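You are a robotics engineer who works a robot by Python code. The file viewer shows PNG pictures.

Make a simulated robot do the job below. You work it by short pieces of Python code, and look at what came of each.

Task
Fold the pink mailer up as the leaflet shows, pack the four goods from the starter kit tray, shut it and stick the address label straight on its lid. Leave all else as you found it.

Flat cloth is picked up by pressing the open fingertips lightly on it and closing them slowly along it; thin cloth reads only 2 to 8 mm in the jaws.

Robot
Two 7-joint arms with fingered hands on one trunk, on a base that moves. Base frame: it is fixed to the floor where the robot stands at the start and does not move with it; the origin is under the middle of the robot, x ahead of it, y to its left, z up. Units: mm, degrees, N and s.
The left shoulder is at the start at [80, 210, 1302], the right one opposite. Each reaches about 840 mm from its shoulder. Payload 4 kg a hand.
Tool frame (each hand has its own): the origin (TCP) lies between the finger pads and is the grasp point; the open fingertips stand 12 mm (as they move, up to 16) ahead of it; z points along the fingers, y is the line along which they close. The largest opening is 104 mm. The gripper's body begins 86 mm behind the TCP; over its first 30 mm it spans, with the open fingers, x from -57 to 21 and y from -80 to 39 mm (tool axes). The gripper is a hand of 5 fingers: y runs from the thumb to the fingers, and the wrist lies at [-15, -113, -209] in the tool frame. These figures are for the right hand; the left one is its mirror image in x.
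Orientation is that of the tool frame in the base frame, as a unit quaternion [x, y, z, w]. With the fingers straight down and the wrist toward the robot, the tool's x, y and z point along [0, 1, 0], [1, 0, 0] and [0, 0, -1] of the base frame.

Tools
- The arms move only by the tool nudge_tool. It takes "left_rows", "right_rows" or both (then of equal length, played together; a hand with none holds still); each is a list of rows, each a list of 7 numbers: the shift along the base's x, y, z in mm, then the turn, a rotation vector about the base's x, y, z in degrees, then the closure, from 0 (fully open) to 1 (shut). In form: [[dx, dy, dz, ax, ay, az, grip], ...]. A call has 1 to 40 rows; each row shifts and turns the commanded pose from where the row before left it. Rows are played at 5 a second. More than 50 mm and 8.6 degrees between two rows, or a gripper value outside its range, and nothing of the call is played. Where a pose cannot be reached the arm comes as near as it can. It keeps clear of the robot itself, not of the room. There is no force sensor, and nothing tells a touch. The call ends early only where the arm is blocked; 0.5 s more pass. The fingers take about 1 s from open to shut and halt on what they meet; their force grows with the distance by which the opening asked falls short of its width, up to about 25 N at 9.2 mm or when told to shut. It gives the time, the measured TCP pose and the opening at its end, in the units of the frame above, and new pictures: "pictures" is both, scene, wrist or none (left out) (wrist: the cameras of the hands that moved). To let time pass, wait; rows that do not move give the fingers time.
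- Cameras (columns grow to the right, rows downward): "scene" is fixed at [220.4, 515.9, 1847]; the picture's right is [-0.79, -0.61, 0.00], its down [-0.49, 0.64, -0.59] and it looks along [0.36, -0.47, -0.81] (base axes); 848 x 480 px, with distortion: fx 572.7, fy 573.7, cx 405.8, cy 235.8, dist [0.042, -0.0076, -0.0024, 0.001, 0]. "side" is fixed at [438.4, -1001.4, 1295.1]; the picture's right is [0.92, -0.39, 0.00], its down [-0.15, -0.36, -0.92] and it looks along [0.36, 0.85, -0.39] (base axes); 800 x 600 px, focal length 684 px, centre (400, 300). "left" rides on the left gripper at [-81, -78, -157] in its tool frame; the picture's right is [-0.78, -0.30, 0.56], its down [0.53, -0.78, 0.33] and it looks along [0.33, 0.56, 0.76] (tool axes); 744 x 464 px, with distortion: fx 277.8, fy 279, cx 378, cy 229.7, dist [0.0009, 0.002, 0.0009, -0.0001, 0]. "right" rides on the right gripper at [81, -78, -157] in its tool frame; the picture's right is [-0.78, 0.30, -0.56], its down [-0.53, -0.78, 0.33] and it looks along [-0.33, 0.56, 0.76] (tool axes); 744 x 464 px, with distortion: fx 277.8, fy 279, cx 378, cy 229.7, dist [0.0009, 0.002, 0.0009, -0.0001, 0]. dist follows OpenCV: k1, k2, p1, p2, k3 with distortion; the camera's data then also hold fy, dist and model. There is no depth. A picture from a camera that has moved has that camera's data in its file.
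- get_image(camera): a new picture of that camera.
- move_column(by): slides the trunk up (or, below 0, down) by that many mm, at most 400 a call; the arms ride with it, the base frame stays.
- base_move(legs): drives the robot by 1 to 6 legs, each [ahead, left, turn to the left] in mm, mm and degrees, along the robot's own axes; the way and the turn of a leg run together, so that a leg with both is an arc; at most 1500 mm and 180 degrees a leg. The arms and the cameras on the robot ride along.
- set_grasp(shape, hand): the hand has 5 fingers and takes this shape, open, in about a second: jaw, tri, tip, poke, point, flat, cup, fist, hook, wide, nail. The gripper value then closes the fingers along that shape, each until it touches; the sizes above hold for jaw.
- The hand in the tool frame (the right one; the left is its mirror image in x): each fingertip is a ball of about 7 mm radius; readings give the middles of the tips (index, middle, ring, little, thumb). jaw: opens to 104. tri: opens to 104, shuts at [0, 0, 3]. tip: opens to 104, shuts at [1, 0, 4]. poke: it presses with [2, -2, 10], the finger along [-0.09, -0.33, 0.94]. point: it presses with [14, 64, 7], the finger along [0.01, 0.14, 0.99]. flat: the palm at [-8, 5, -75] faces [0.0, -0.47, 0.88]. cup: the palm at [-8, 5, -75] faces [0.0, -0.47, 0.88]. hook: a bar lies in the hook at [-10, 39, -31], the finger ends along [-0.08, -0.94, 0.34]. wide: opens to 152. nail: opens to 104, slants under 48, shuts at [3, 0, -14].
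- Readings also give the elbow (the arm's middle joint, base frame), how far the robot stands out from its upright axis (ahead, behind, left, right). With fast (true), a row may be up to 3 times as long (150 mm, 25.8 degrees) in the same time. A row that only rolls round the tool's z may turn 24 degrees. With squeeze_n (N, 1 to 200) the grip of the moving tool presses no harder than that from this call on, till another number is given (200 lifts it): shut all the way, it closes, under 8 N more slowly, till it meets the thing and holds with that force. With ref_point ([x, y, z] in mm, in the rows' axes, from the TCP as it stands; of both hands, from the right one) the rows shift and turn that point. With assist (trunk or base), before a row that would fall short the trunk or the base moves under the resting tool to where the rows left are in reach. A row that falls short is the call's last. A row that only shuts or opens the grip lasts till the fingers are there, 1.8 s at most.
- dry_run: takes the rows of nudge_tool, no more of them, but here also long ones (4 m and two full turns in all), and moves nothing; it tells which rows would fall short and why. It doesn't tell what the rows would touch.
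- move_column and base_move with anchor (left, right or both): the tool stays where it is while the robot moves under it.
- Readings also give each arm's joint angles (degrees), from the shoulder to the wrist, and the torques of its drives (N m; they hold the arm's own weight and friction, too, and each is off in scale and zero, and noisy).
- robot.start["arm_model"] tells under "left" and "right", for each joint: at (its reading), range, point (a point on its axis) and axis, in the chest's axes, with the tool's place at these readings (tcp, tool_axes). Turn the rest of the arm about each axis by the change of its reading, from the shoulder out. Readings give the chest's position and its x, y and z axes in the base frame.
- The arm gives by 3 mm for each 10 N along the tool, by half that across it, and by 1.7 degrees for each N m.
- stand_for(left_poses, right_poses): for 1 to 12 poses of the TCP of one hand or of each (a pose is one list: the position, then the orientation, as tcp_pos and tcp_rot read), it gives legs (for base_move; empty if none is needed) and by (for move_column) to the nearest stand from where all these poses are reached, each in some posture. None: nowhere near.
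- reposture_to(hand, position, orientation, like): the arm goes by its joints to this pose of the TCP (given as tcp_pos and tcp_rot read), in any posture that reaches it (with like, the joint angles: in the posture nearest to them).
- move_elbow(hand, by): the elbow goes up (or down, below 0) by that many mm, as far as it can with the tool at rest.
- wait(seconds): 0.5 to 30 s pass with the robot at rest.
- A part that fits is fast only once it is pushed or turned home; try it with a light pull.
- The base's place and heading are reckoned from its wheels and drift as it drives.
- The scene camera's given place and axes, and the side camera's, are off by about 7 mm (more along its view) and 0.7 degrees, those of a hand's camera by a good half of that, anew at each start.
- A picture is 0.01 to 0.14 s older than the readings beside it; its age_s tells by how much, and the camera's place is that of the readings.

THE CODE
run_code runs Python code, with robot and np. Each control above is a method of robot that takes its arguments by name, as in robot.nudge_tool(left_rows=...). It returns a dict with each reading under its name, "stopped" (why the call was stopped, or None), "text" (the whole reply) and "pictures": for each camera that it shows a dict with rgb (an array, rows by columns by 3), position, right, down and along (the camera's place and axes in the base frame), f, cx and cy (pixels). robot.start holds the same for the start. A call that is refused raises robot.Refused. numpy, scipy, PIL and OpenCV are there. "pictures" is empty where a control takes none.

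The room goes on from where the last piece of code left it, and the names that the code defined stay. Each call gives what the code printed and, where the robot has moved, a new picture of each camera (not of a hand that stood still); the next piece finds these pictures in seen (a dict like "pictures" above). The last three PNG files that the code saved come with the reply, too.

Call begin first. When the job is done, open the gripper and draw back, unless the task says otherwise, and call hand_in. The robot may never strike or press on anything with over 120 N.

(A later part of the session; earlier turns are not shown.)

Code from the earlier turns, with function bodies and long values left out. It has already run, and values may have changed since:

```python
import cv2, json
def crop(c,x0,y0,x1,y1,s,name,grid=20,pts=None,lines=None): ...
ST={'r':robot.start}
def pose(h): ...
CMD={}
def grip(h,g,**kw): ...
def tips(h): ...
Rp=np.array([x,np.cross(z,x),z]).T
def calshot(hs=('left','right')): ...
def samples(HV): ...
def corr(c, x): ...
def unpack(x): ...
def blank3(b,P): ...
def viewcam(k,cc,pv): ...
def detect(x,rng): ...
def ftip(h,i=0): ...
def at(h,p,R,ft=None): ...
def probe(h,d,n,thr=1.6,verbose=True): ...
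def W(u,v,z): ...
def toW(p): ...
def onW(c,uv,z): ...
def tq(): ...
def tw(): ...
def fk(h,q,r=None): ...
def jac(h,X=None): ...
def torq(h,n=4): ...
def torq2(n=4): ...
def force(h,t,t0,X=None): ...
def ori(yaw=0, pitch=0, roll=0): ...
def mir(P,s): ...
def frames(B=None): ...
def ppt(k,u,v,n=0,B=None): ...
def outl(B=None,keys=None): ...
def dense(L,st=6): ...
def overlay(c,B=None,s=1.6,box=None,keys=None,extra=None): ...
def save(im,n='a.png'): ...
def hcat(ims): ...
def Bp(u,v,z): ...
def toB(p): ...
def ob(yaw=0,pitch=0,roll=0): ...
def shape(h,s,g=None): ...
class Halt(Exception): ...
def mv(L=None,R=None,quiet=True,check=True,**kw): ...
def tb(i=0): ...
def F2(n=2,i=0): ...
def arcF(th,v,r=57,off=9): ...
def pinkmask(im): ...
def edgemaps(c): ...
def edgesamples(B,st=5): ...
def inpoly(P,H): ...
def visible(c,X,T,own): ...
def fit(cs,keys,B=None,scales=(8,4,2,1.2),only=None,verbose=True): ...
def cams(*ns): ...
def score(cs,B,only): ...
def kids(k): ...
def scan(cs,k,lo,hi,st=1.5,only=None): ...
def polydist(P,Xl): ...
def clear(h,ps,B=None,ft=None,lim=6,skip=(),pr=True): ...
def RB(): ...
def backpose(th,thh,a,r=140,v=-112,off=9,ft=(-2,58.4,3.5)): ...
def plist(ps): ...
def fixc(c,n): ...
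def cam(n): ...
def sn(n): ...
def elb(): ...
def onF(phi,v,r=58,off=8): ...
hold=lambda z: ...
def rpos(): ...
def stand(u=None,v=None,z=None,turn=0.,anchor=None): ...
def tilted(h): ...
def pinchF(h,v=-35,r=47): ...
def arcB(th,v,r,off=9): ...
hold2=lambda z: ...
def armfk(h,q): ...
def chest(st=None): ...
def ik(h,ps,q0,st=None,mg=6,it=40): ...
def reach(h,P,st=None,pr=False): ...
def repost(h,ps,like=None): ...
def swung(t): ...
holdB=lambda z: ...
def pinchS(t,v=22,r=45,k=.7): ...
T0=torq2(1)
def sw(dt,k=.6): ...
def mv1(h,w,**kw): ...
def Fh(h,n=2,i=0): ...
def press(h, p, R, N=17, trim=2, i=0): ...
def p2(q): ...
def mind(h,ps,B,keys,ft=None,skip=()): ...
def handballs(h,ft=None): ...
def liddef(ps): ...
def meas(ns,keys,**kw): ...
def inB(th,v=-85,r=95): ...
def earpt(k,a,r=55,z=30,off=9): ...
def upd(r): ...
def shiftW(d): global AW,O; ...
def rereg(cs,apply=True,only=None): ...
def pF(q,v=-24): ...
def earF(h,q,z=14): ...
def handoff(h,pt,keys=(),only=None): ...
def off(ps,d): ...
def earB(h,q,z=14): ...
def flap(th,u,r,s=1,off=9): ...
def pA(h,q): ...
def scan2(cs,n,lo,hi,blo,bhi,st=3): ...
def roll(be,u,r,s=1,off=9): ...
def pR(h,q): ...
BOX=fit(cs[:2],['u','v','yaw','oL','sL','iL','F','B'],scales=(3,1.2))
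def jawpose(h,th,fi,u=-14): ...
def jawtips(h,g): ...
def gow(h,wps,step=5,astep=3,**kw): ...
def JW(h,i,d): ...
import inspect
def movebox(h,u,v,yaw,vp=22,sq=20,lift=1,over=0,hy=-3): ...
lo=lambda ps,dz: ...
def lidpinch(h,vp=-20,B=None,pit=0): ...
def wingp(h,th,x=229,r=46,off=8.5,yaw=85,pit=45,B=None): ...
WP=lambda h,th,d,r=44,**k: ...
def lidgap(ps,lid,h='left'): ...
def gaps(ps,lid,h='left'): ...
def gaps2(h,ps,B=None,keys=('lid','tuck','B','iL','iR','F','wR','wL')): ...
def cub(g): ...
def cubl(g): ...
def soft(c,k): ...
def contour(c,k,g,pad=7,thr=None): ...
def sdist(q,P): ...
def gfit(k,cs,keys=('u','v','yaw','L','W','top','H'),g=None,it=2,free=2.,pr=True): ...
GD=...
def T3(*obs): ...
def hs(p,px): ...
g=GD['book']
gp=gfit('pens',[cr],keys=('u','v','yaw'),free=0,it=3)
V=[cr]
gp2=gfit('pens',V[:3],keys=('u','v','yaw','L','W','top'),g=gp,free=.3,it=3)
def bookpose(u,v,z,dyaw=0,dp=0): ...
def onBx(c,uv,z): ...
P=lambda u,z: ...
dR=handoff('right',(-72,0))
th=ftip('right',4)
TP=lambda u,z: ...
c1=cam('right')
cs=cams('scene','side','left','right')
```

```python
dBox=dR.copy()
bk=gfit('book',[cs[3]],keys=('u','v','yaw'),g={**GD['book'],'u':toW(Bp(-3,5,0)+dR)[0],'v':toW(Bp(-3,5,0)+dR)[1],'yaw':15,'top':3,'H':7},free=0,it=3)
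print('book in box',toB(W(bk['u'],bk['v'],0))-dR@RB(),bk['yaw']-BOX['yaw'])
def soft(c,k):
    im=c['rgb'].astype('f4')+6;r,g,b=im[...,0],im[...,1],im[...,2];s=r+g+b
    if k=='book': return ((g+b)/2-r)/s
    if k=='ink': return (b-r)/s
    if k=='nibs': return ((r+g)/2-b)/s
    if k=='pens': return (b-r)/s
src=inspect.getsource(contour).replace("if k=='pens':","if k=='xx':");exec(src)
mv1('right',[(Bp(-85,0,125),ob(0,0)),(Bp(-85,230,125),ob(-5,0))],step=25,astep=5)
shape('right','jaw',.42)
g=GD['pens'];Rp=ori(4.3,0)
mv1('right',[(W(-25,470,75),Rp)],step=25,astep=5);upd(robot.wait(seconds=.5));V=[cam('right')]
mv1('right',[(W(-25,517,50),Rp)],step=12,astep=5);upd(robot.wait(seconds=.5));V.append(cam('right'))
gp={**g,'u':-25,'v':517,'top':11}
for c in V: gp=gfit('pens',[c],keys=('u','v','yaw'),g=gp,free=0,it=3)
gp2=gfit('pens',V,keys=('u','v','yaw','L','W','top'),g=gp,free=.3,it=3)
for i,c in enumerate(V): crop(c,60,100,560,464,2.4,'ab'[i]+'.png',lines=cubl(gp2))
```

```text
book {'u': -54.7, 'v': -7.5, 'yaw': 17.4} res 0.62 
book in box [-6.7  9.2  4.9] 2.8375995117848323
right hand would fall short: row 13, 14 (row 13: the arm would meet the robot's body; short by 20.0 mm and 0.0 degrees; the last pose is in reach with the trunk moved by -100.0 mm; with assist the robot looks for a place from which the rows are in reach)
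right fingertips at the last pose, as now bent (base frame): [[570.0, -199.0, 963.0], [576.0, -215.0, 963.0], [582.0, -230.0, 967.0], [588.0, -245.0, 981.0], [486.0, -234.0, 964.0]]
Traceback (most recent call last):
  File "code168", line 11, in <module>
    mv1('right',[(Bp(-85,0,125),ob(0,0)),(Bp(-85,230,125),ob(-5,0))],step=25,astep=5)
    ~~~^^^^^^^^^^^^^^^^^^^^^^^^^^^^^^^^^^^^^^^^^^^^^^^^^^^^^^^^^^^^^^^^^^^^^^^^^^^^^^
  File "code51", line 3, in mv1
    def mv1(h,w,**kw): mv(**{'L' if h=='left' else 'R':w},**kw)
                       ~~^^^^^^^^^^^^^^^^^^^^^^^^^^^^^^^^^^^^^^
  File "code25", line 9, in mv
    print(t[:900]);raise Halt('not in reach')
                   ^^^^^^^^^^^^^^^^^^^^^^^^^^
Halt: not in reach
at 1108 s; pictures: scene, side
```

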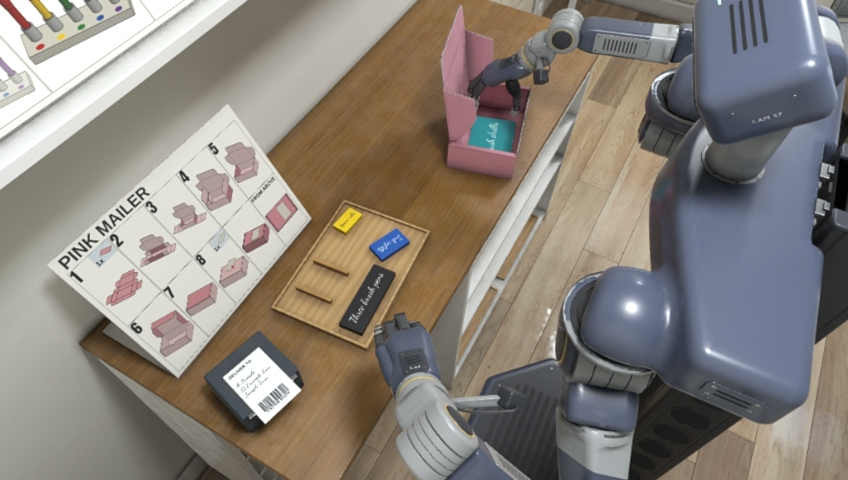

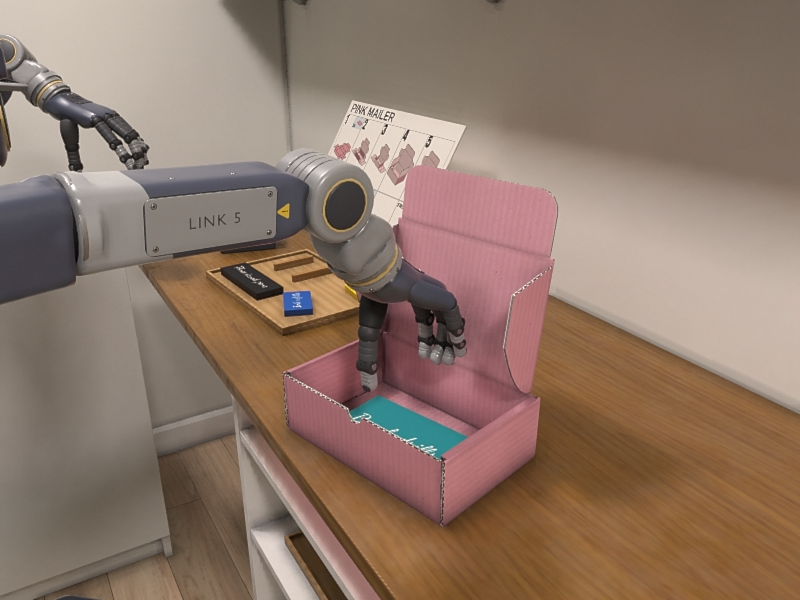

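```python
mv1('right',[(Bp(-45,-10,120),ob(0,0))],step=20,astep=5)
shape('right','jaw',.42)
via=[(Bp(-45,120,120),ob(5,0)),(Bp(-20,200,120),ob(5,0))]
for ps in via: clear('right',ps,lim=20)
g=GD['pens'];Rp=ori(4.3,0)
mv1('right',via+[(W(-25,470,75),Rp)],step=22,astep=5);upd(robot.wait(seconds=.5));V=[cam('right')];elb()
mv1('right',[(W(-25,517,50),Rp)],step=12,astep=5);upd(robot.wait(seconds=.5));V.append(cam('right'))
gp={**g,'u':-25,'v':517,'top':11}
for c in V: gp=gfit('pens',[c],keys=('u','v','yaw'),g=gp,free=0,it=3)
gp2=gfit('pens',V,keys=('u','v','yaw','L','W','top'),g=gp,free=.3,it=3)
for i,c in enumerate(V): crop(c,60,100,560,464,2.4,'ab'[i]+'.png',lines=cubl(gp2))
```

```text
right jaw 60.3 [[6.0, 36.5, 4.7], [-11.6, 38.3, 3.9], [-26.3, 37.9, 1.3], [-43.0, 39.5, -11.7], [1.2, -38.3, 2.8]]
right wL/middleM:4 wL/ringM:13
right clear
elbows W [-522.6  796.7  156.6] [-128.7  144.4  284.8] q [106.  51. -58. 125. 106. -95. -34.] [  3.  76. -90.  88.  40. -86.  84.]
pens {'u': -26.3, 'v': 517.5, 'yaw': 4.7} res 0.61 
pens {'u': -26.9, 'v': 518.9, 'yaw': 4.0} res 0.88 
pens {'u': -24.2, 'v': 515.8, 'yaw': 4.5, 'L': 149.0, 'W': 46.9, 'top': 5.2} res 0.32 [[-0.1, -0.0, -0.1], [0.1, 0.0, 0.1]]
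at 1123 s; pictures: scene, right, side, a.png, b.png
```

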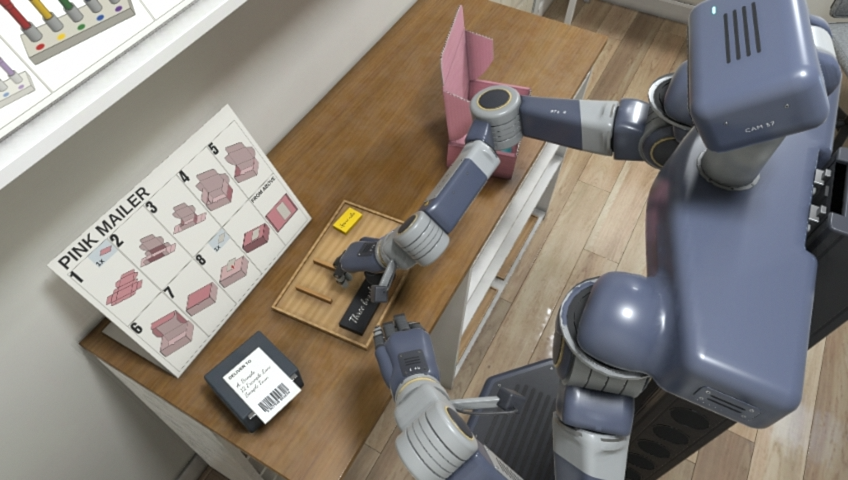

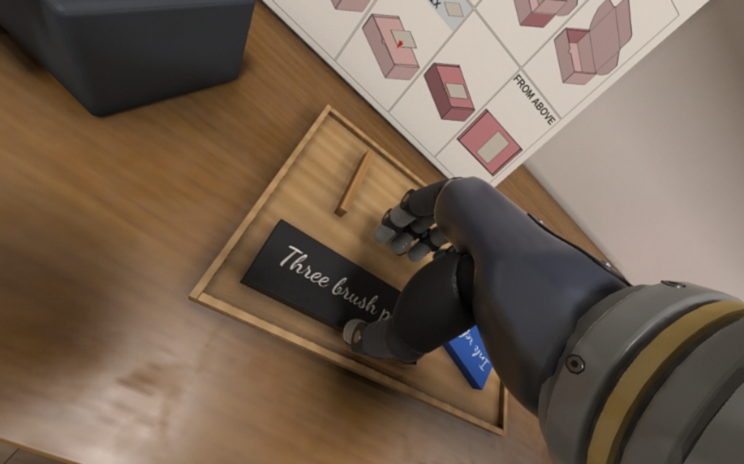

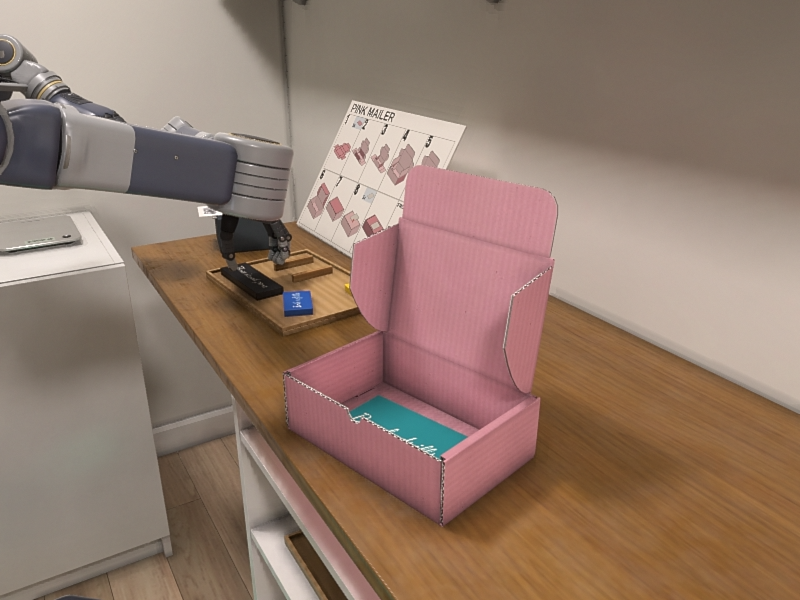

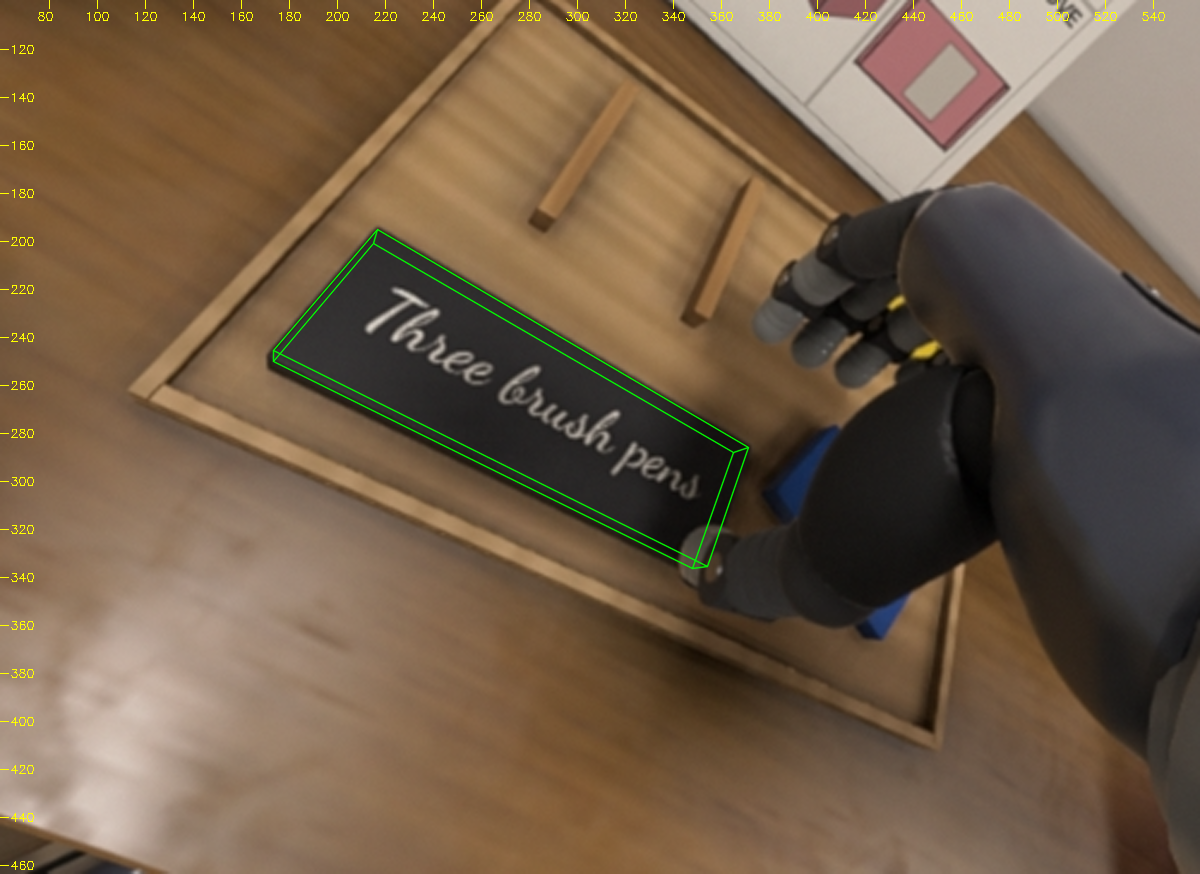

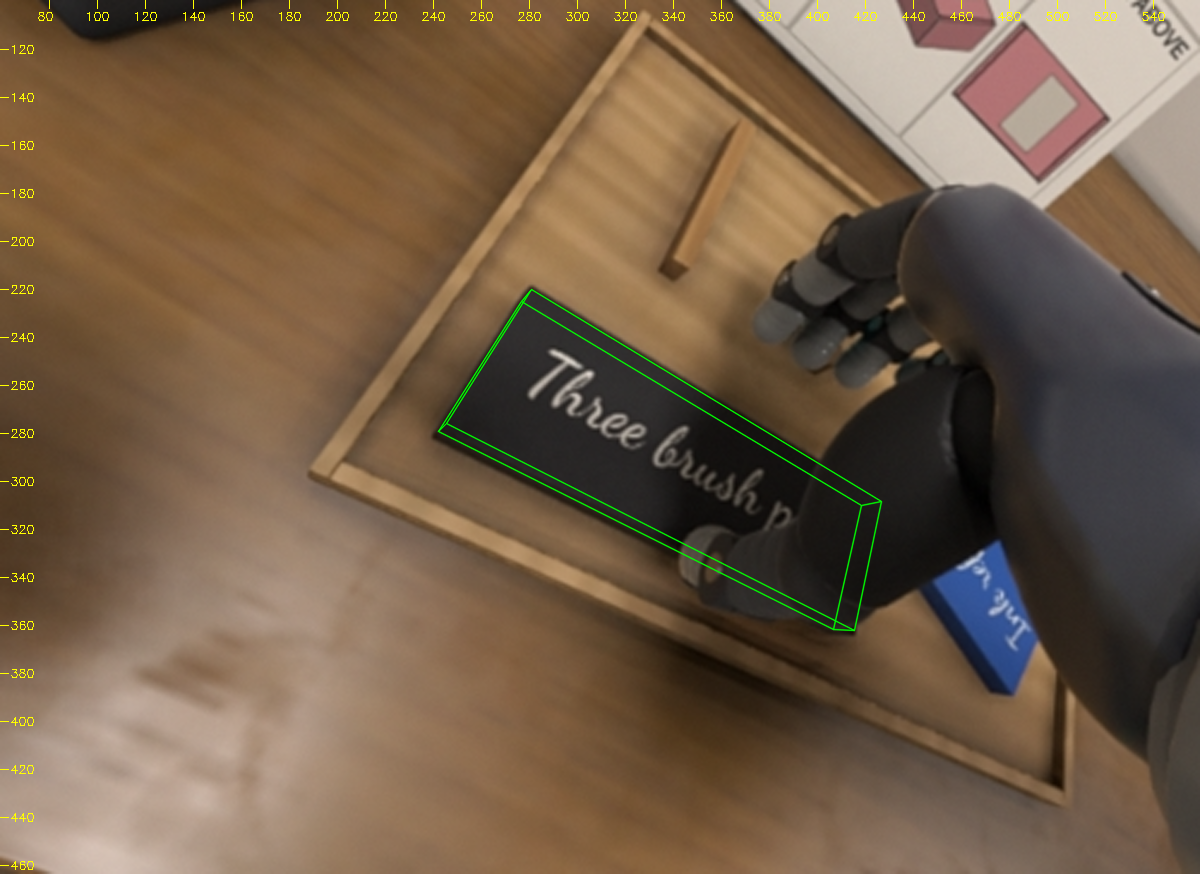

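```python
c=V[0]
print('bars',onW(c,(284,191),8),onW(c,(347,230),8),'rim in',onW(c,(129,260),5),onW(c,(300,335),5),onW(c,(447,403),5))
print('pens front top',onW(c,(172,245),8),'back top',onW(c,(217,195),8),onW(c,(371,286),8))
def touchdown(h,p,R,z0,zmin,i=1,thr=1.6,dz=2.):
    mv1(h,(W(p[0],p[1],z0),R),step=6);T0[h]=torq(h,2);z=z0
    while z>zmin:
        z-=dz;mv1(h,(W(p[0],p[1],z),R),step=3,check=False);F=Fh(h,2,i)
        if F[2]<-thr: break
    print('touch z',z,F,toW(tips(h))[:,2].round(1));return z
grip('right',.43)
z=touchdown('right',(-23,523),Rp,18,2)
cs=cams('scene','side','left','right')
crop(cs[1],200,225,330,310,8,'a.png');crop(cs[3],220,150,500,400,3.2,'b.png')
```

```text
bars [ 29.8 556.6   8. ] [ 36.8 490.9   8. ] rim in [-73.5 600.    5. ] [-62.2 481.9   5. ] [-49.4 321.3   5. ]
pens front top [-54.3 588.5   8. ] back top [ -7.8 591.2   8. ] [  3.5 444.8   8. ]
right width 59.6 [[6.0, 36.5, 4.7], [-10.4, 36.7, 4.3], [-26.3, 37.9, 1.3], [-43.0, 39.5, -11.7], [1.2, -38.3, 2.8]]
touch z 16.0 [ 0.1  0.1 -3.6] [15.1 14.4 17.5 30.5 15.6]
at 1130 s; pictures: scene, right, side, a.png, b.png
```

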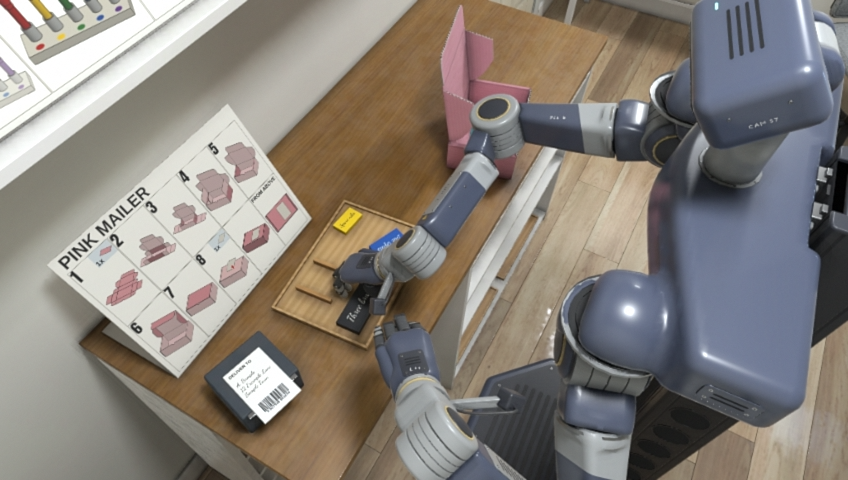

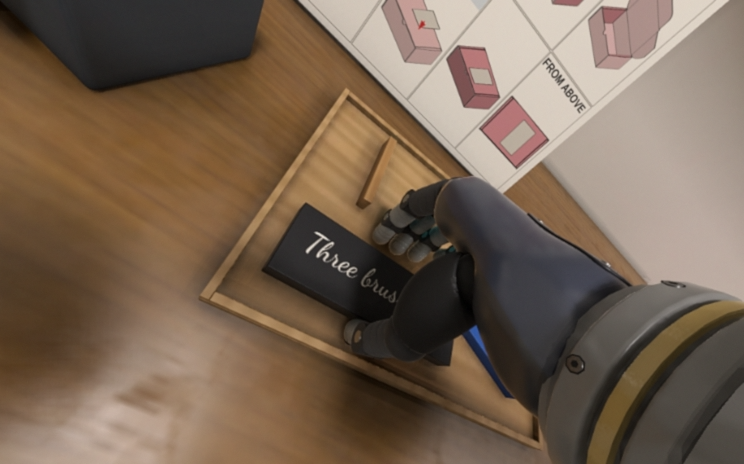

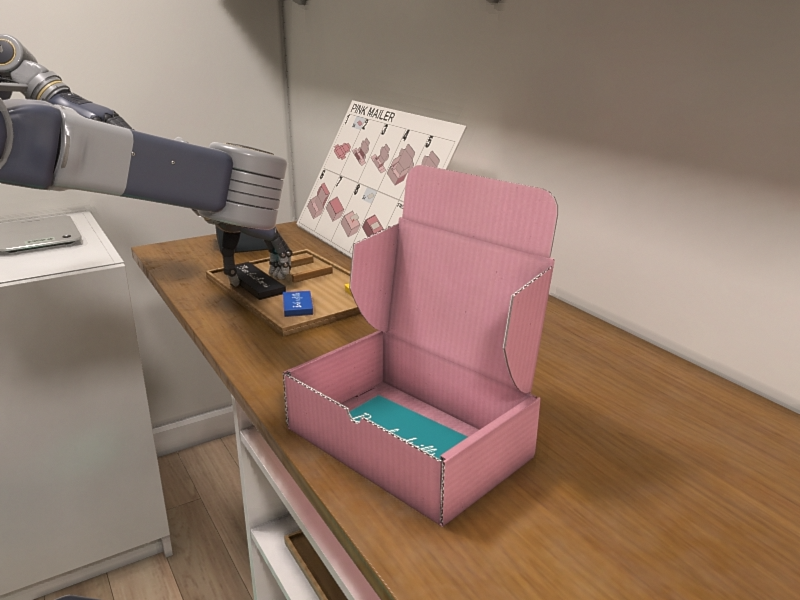

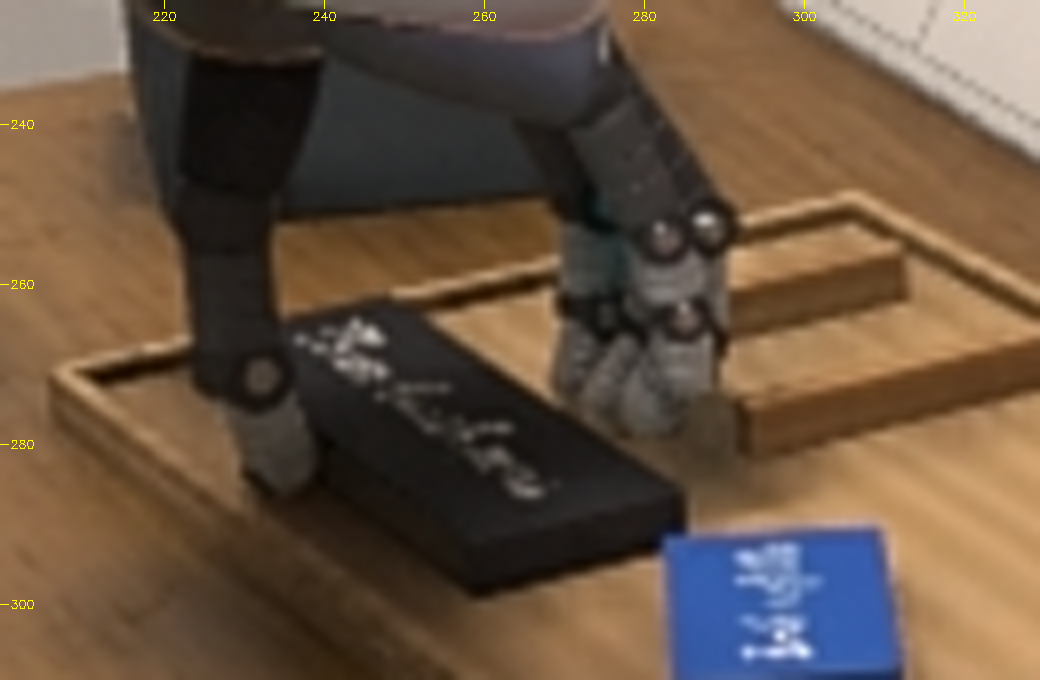

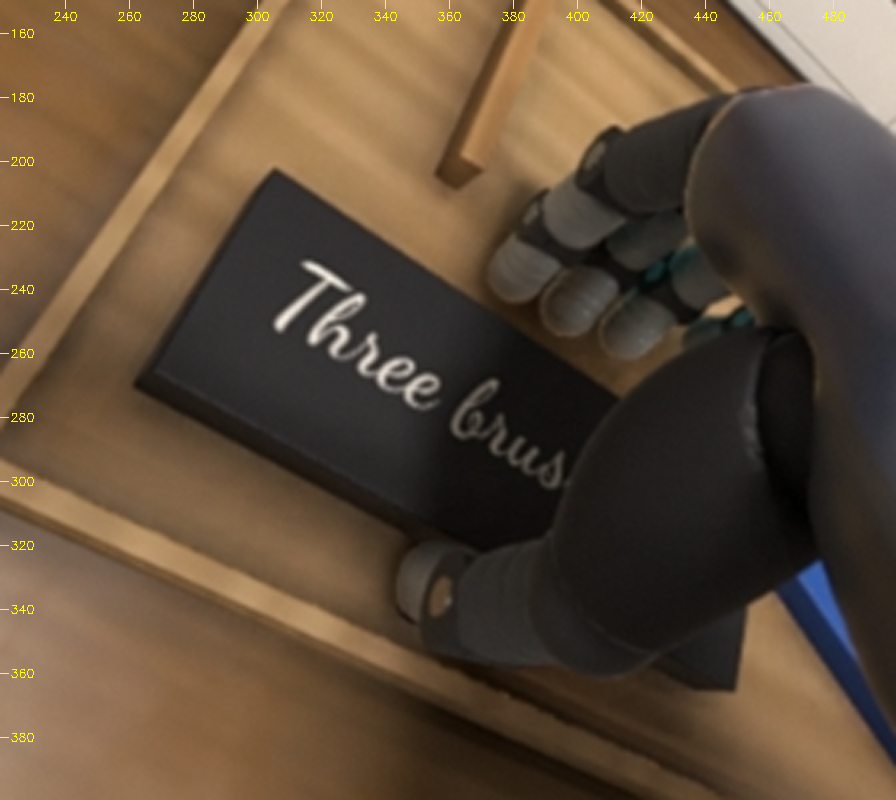

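```python
mv1('right',(CMD['right'][0]+[0,0,1],None),step=3)
grip('right',.8,squeeze_n=15);upd(robot.wait(seconds=.5))
print(ST['r']['right_width'],Fh('right',2,1))
mv1('right',(CMD['right'][0]+[0,0,22],None),step=5);upd(robot.wait(seconds=1.5))
print(ST['r']['right_width'],ST['r']['right_fingertips'])
cs=cams('scene','side','left','right')
crop(cs[1],200,215,330,310,8,'a.png');crop(cs[3],220,150,500,400,3.2,'b.png')
```

```text
right width 43.8 [[6.7, 29.2, 3.4], [-11.4, 29.2, 4.2], [-28.1, 28.7, 0.5], [-41.9, 25.9, -11.7], [0.8, -31.0, 3.1]]
42.3 [-0.1  0.5 -2.9]
42.3 [[6.7, 29.2, 3.4], [-11.4, 29.2, 4.2], [-27.1, 29.2, 1.8], [-42.3, 23.5, -12.5], [-0.1, -31.7, 2.3]]
at 1138 s; pictures: scene, right, side, a.png, b.png
```

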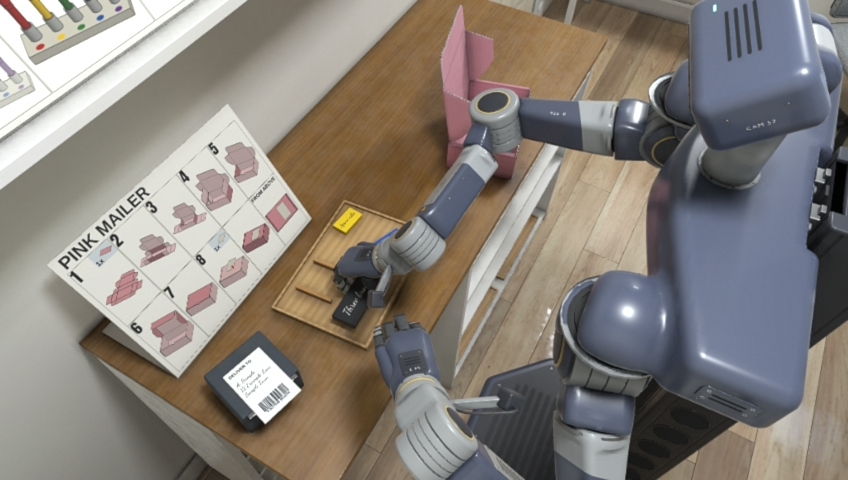

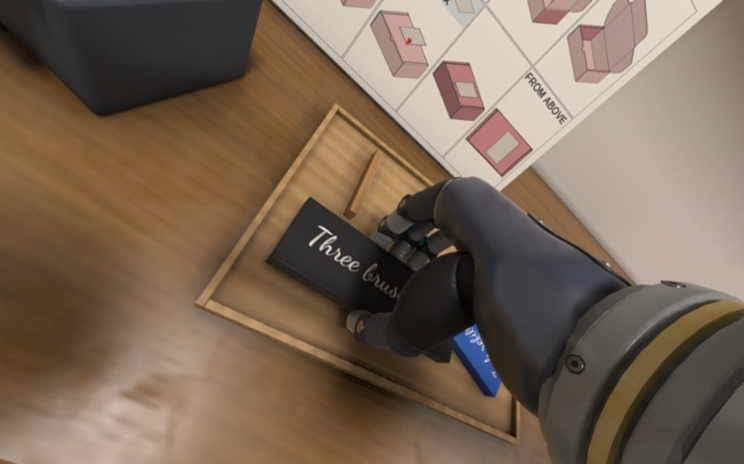

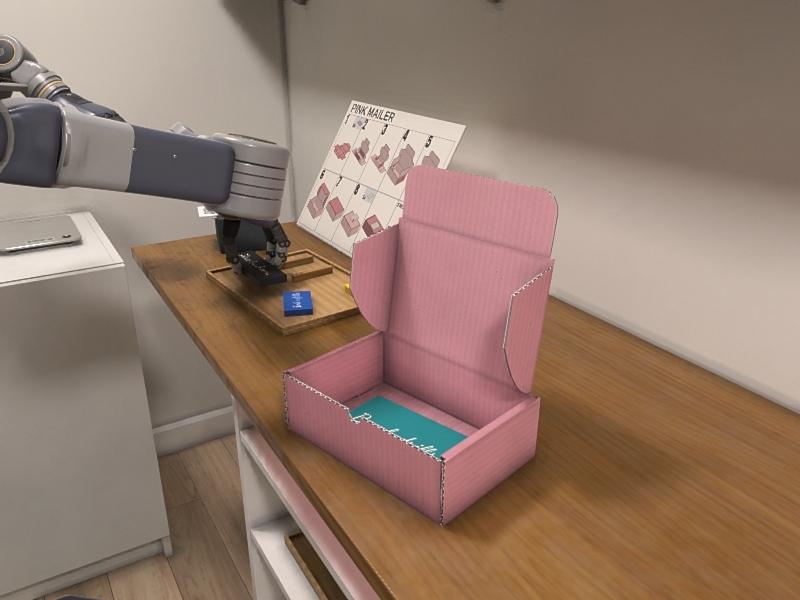

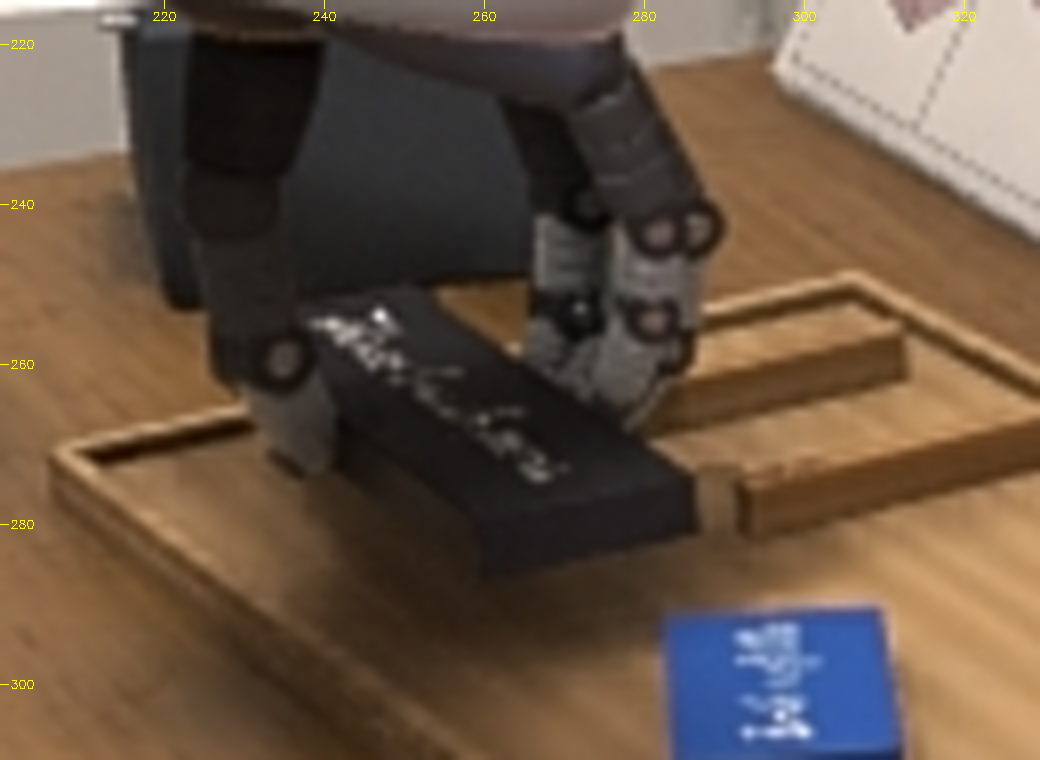

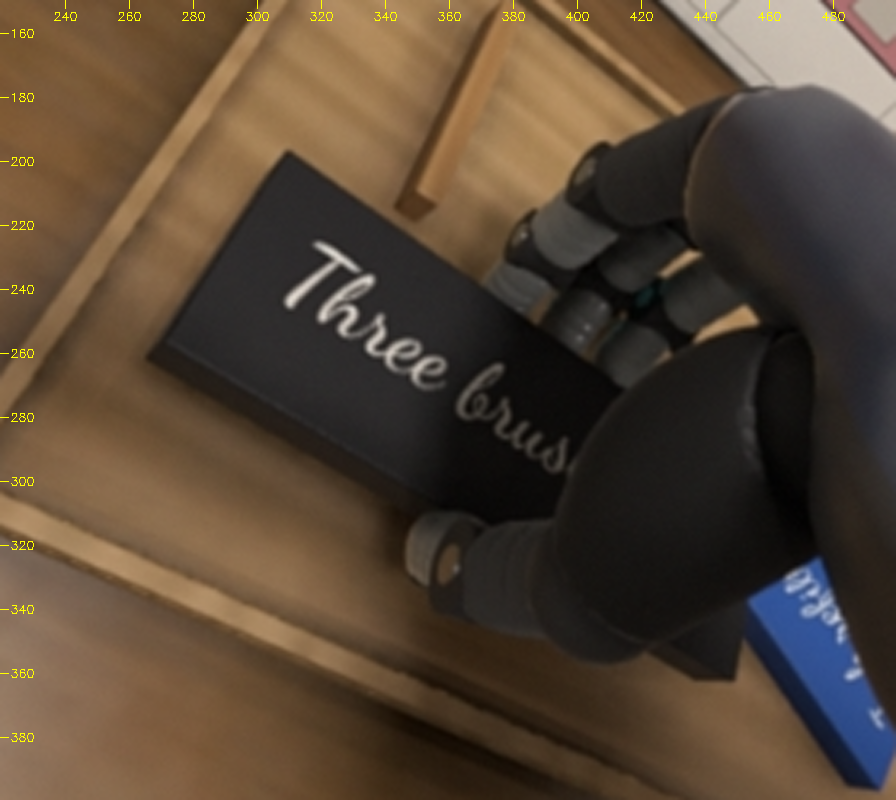

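```python
cs_=cams('scene','side');BOX.update(fit(cs_,['u','v','yaw','lid','wL','wR'],B={**BOX,'wL':75},scales=(4,2,1.2)))
via=[(Bp(-25,260,120),ob(0,0)),(Bp(-68,150,120),ob(0,0)),(Bp(-65,40,120),ob(0,0))]
for ps in via: clear('right',ps,lim=25)
mv1('right',[(W(-23,523,110),Rp)],step=12)
mv1('right',via+[(Bp(-5,10,110)+dBox*[1,1,0],ob(0,0))],step=15,astep=3)
upd(robot.wait(seconds=.5));print(ST['r']['right_width']);elb()
dBox=handoff('right',(0,0))
cs=cams('scene','side','left','right')
```

```text
{'u': -47.9, 'v': -2.9, 'yaw': 14.0, 'lid': -10.7, 'wL': 79.3, 'wR': 89.8} med 0.81 [467, 648]
right clear
right clear
right clear
42.5
elbows W [-522.7  794.8  158. ] [-447.1 -129.4  326.6] q [106.  51. -58. 125. 106. -95. -35.] [ 94.  84. -93. 103.  85. -52.  -2.]
{'u': -41.1, 'v': -13.7, 'yaw': 13.7, 'z': -2.2} med 1.01 [429]
offset right [  4.  -12.1  -3.2]
at 1155 s; pictures: scene, right, side
```

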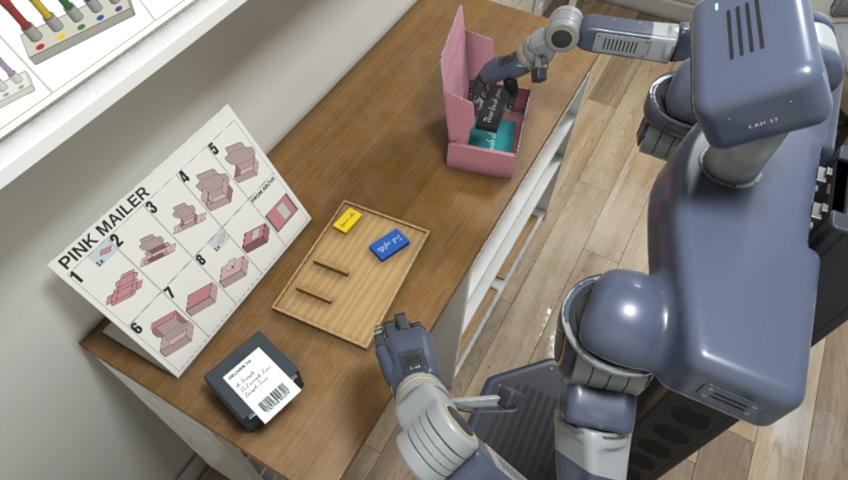

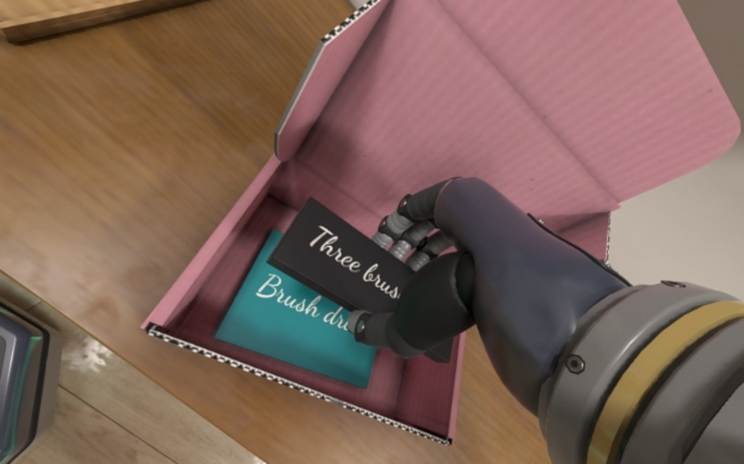

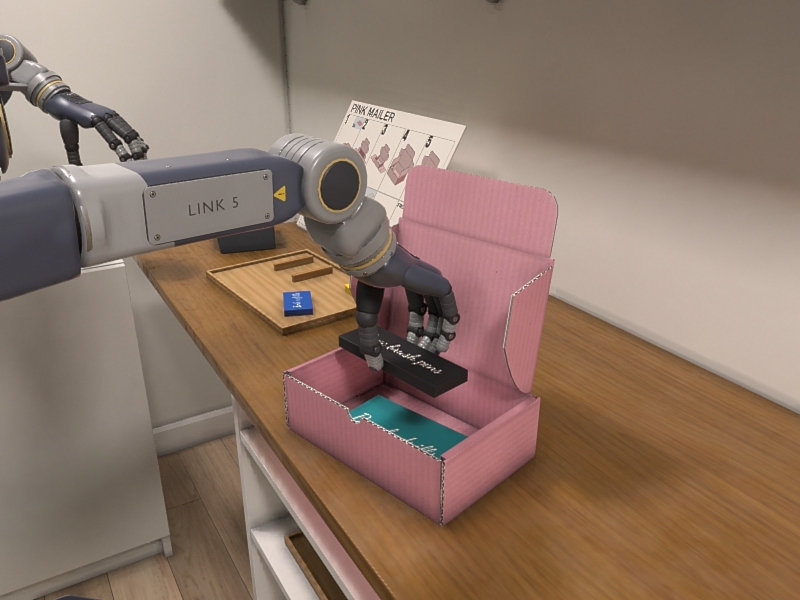

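```python
d2=RB()@np.array([1.5,-12,0]);pt=toW(Bp(-2,10,0)+d2)
mv1('right',(W(pt[0],pt[1],60),ob(0,0)),step=12)
z=touchdown('right',pt,ob(0,0),27,8)
mv1('right',(CMD['right'][0]+[0,0,1],None),step=3)
grip('right',.45)
mv1('right',(CMD['right'][0]+[0,0,95],None),step=12);upd(robot.wait(seconds=.5))
cs=cams('scene','side','left','right')
```

```text
touch z 19.0 [ 0.2  0.4 -1.9] [17.6 17.8 21.2 34.4 19.1]
right width 56.8 [[6.0, 34.3, 4.1], [-10.5, 35.3, 4.0], [-27.8, 36.1, 1.4], [-42.2, 38.1, -11.9], [-0.2, -36.8, 3.3]]
at 1172 s; pictures: scene, right, side
```

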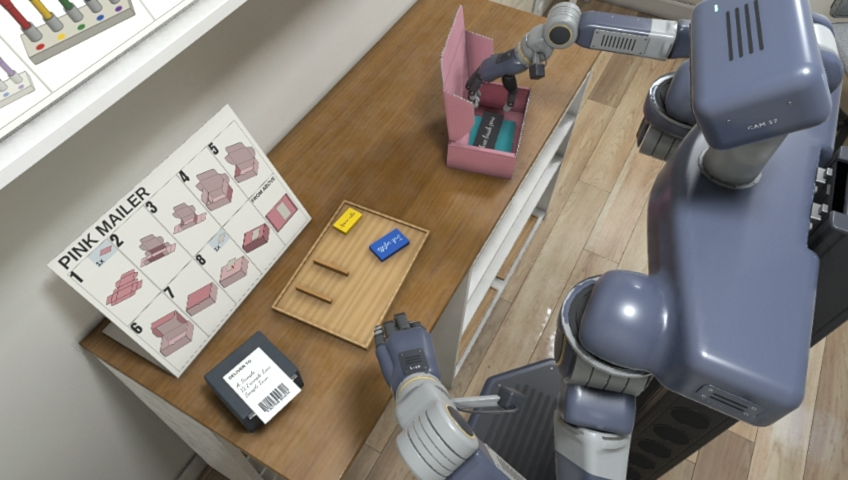

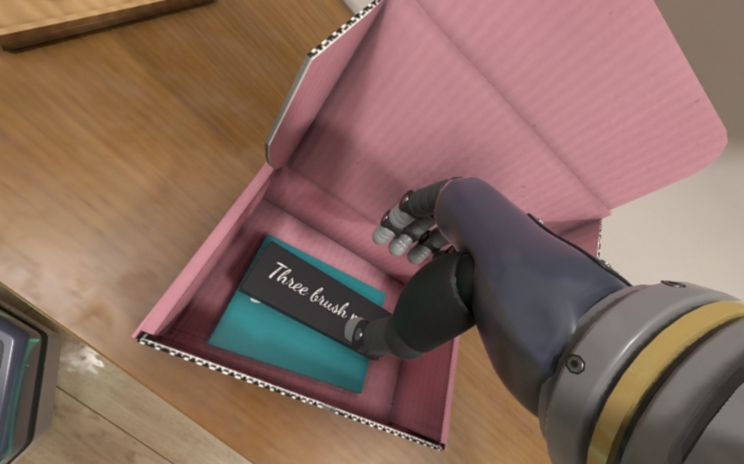

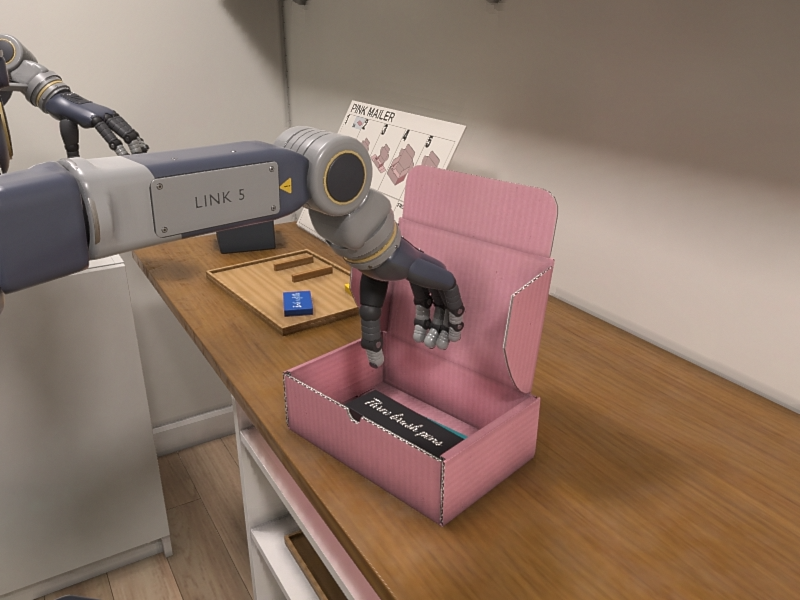

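```python
pb=gfit('pens',[cs[3]],keys=('u','v','yaw'),g={**gp2,'u':pt[0],'v':pt[1]-6,'yaw':14,'top':16,'L':147},free=0,it=3)
print('pens in box',toB(W(pb['u'],pb['v'],0))-dBox@RB())
g=GD['ink'];Ri=ori(-22,0)
mv1('right',via[::-1]+[(W(-10,350,70),Ri)],step=20,astep=4);upd(robot.wait(seconds=.5));V=[cam('right')];elb()
gi=gfit('ink',V,keys=('u','v','yaw'),g={**g,'u':0,'v':385,'top':9,'L':73,'W':43},free=0,it=3)
mv1('right',[(W(gi['u'],gi['v'],48),ori(gi['yaw'],0))],step=12,astep=5);upd(robot.wait(seconds=.5));V.append(cam('right'))
gi2=gfit('ink',V[1:],keys=('u','v','yaw'),g=gi,free=0,it=3)
for i,c in enumerate(V): crop(c,200,150,560,464,2.6,'ab'[i]+'.png',lines=cubl(gi2))
elb()
```

```text
pens {'u': -43.4, 'v': -8.4, 'yaw': 12.1} res 4.72 
pens in box [-1.   5.6  3.2]
elbows W [-524.9  796.7  156.8] [-146.6   80.7  267.9] q [106.  50. -58. 125. 106. -95. -35.] [ 17.  73. -90.  96.  37. -99. 100.]
ink {'u': 4.3, 'v': 381.4, 'yaw': -21.3} res 0.08 
ink {'u': 4.9, 'v': 381.5, 'yaw': -21.1} res 0.27 
elbows W [-524.9  796.7  156.8] [-142.9  109.4  260.8] q [106.  50. -58. 125. 106. -95. -35.] [ 10.  72. -90.  87.  35. -96. 100.]
at 1183 s; pictures: scene, right, side, a.png, b.png
```

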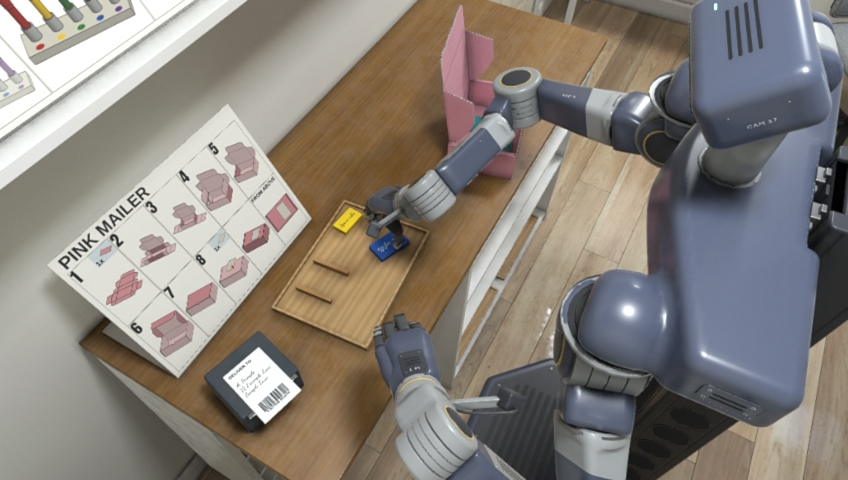

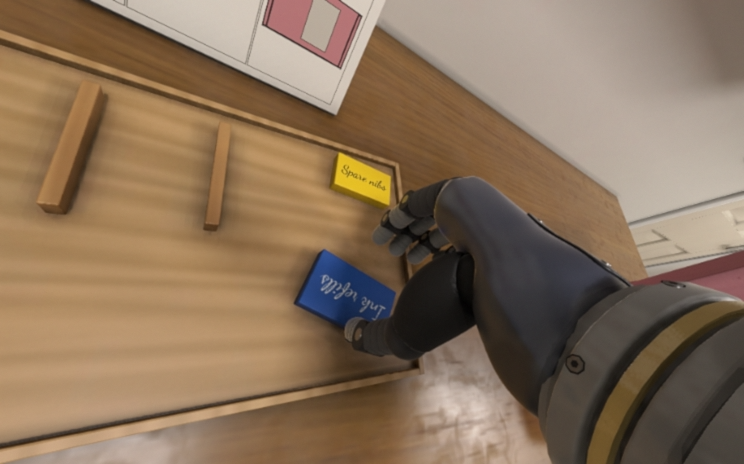

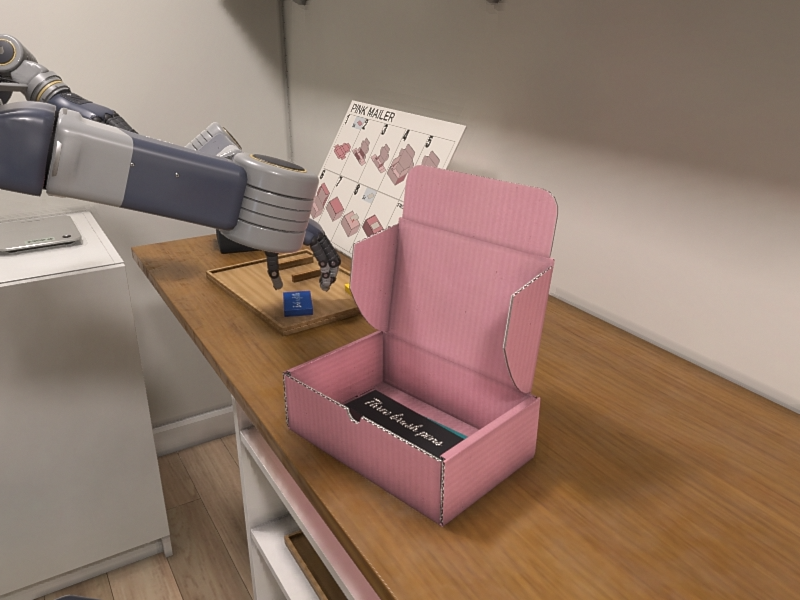

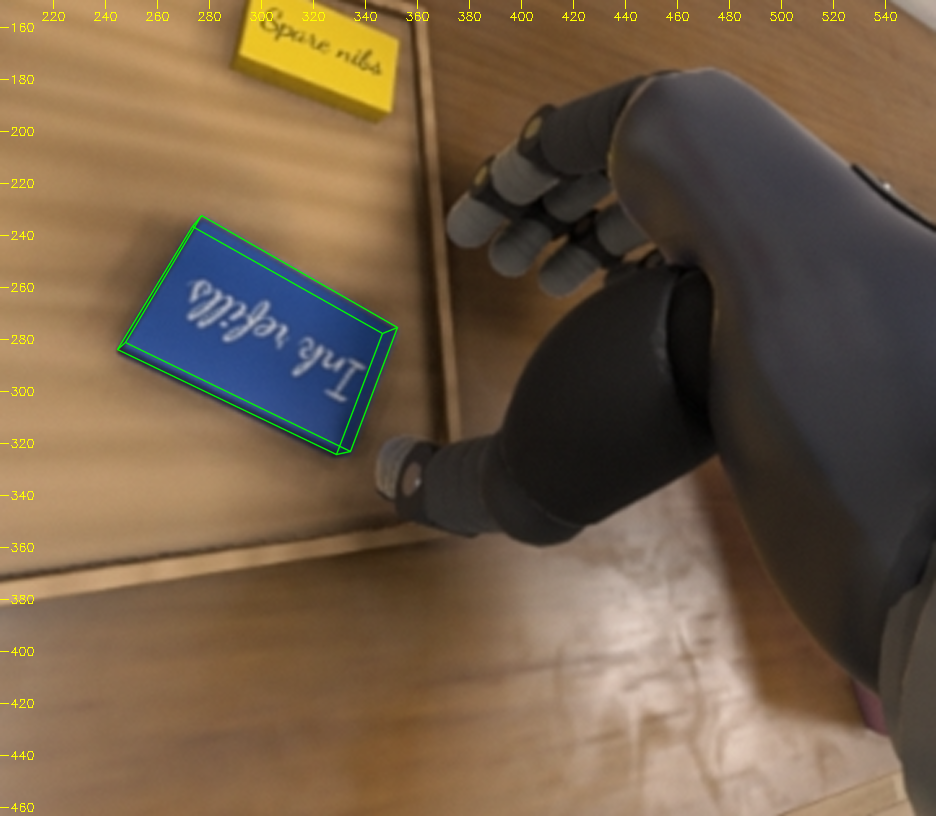

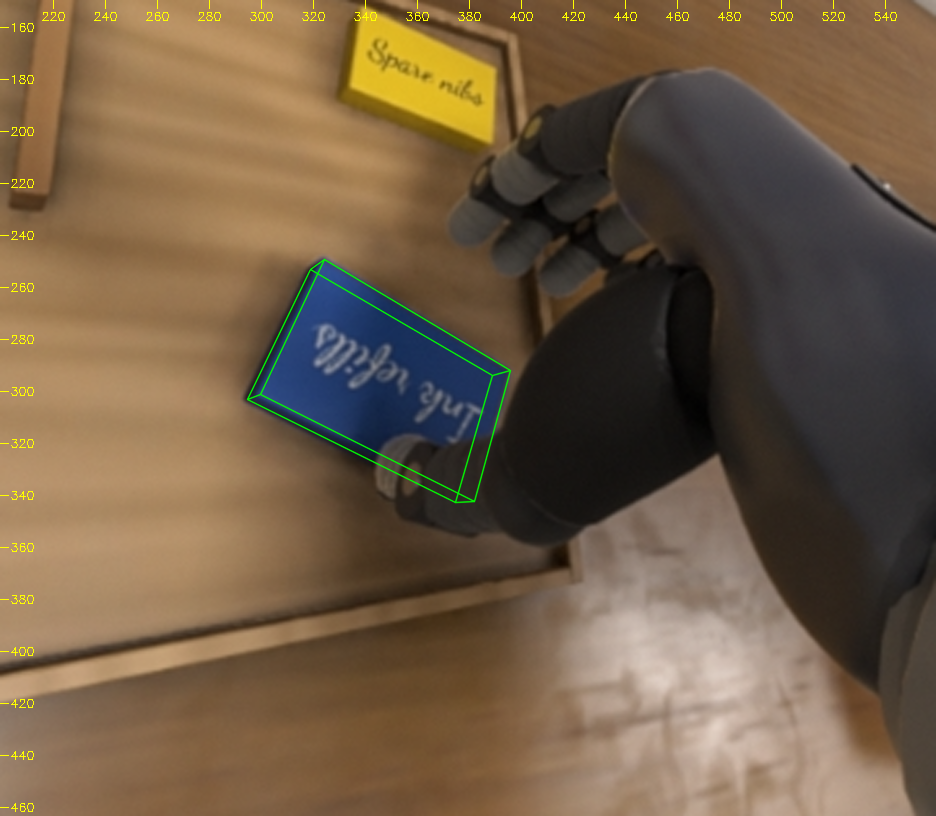

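```python
import inspect
print(pose('right'), toW(pose('right')[0]) if isinstance(pose('right'),tuple) else None)
print(BOX)
```

```text
(array([692.2,  -7.6, 891.3]), array([[ 0.2,  1. , -0. ],
       [ 1. , -0.2, -0. ],
       [-0. , -0. , -1. ]])) [  6.8 380.9  50.8]
{'F': 89, 'B': 90, 'lid': -10.746778497192441, 'tuck': 3.34800834166679, 'eFL': 88, 'eBL': 87, 'wL': 79.30739171600155, 'oL': 90, 'sL': 90, 'iL': 90, 'eFR': 90, 'eBR': 90, 'wR': 89.82232516297485, 'oR': 90, 'sR': 90, 'iR': 90, 'u': -47.9148729652933, 'v': -2.9327682883066646, 'yaw': 14.016290325859854, 'z': 1.0, 'pitch': 0.0, 'roll': 0.0}
at 1183 s; pictures: none, as the robot has not moved
```

```python
z=touchdown('right',(4.9,382),ori(-21.1,0),22,4)
mv1('right',(W(4.9,382,z+1.5),ori(-21.1,0)),step=3,check=False)
grip('right',.8,squeeze_n=15)
mv1('right',(W(4.9,382,z+30),ori(-21.1,0)),step=5)
r=ST['r'];print(r['right_width'],toW(tips('right')).round(1))
```

```text
touch z 16.0 [-0.  -0.2 -2.7] [16.  16.2 18.4 31.7 17.3]
right width 37.7 [[5.8, 27.1, 4.2], [-10.9, 26.3, 3.6], [-26.8, 25.4, 0.0], [-42.2, 22.8, -12.1], [0.6, -28.3, 2.6]]
37.7 [[ 33.4 377.3  43.8]
 [ 27.2 361.1  44.6]
 [ 20.6 346.6  48.3]
 [ 12.7 333.2  60.4]
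 [-19.2 390.6  44.8]]
at 1196 s; pictures: scene, right, side
```

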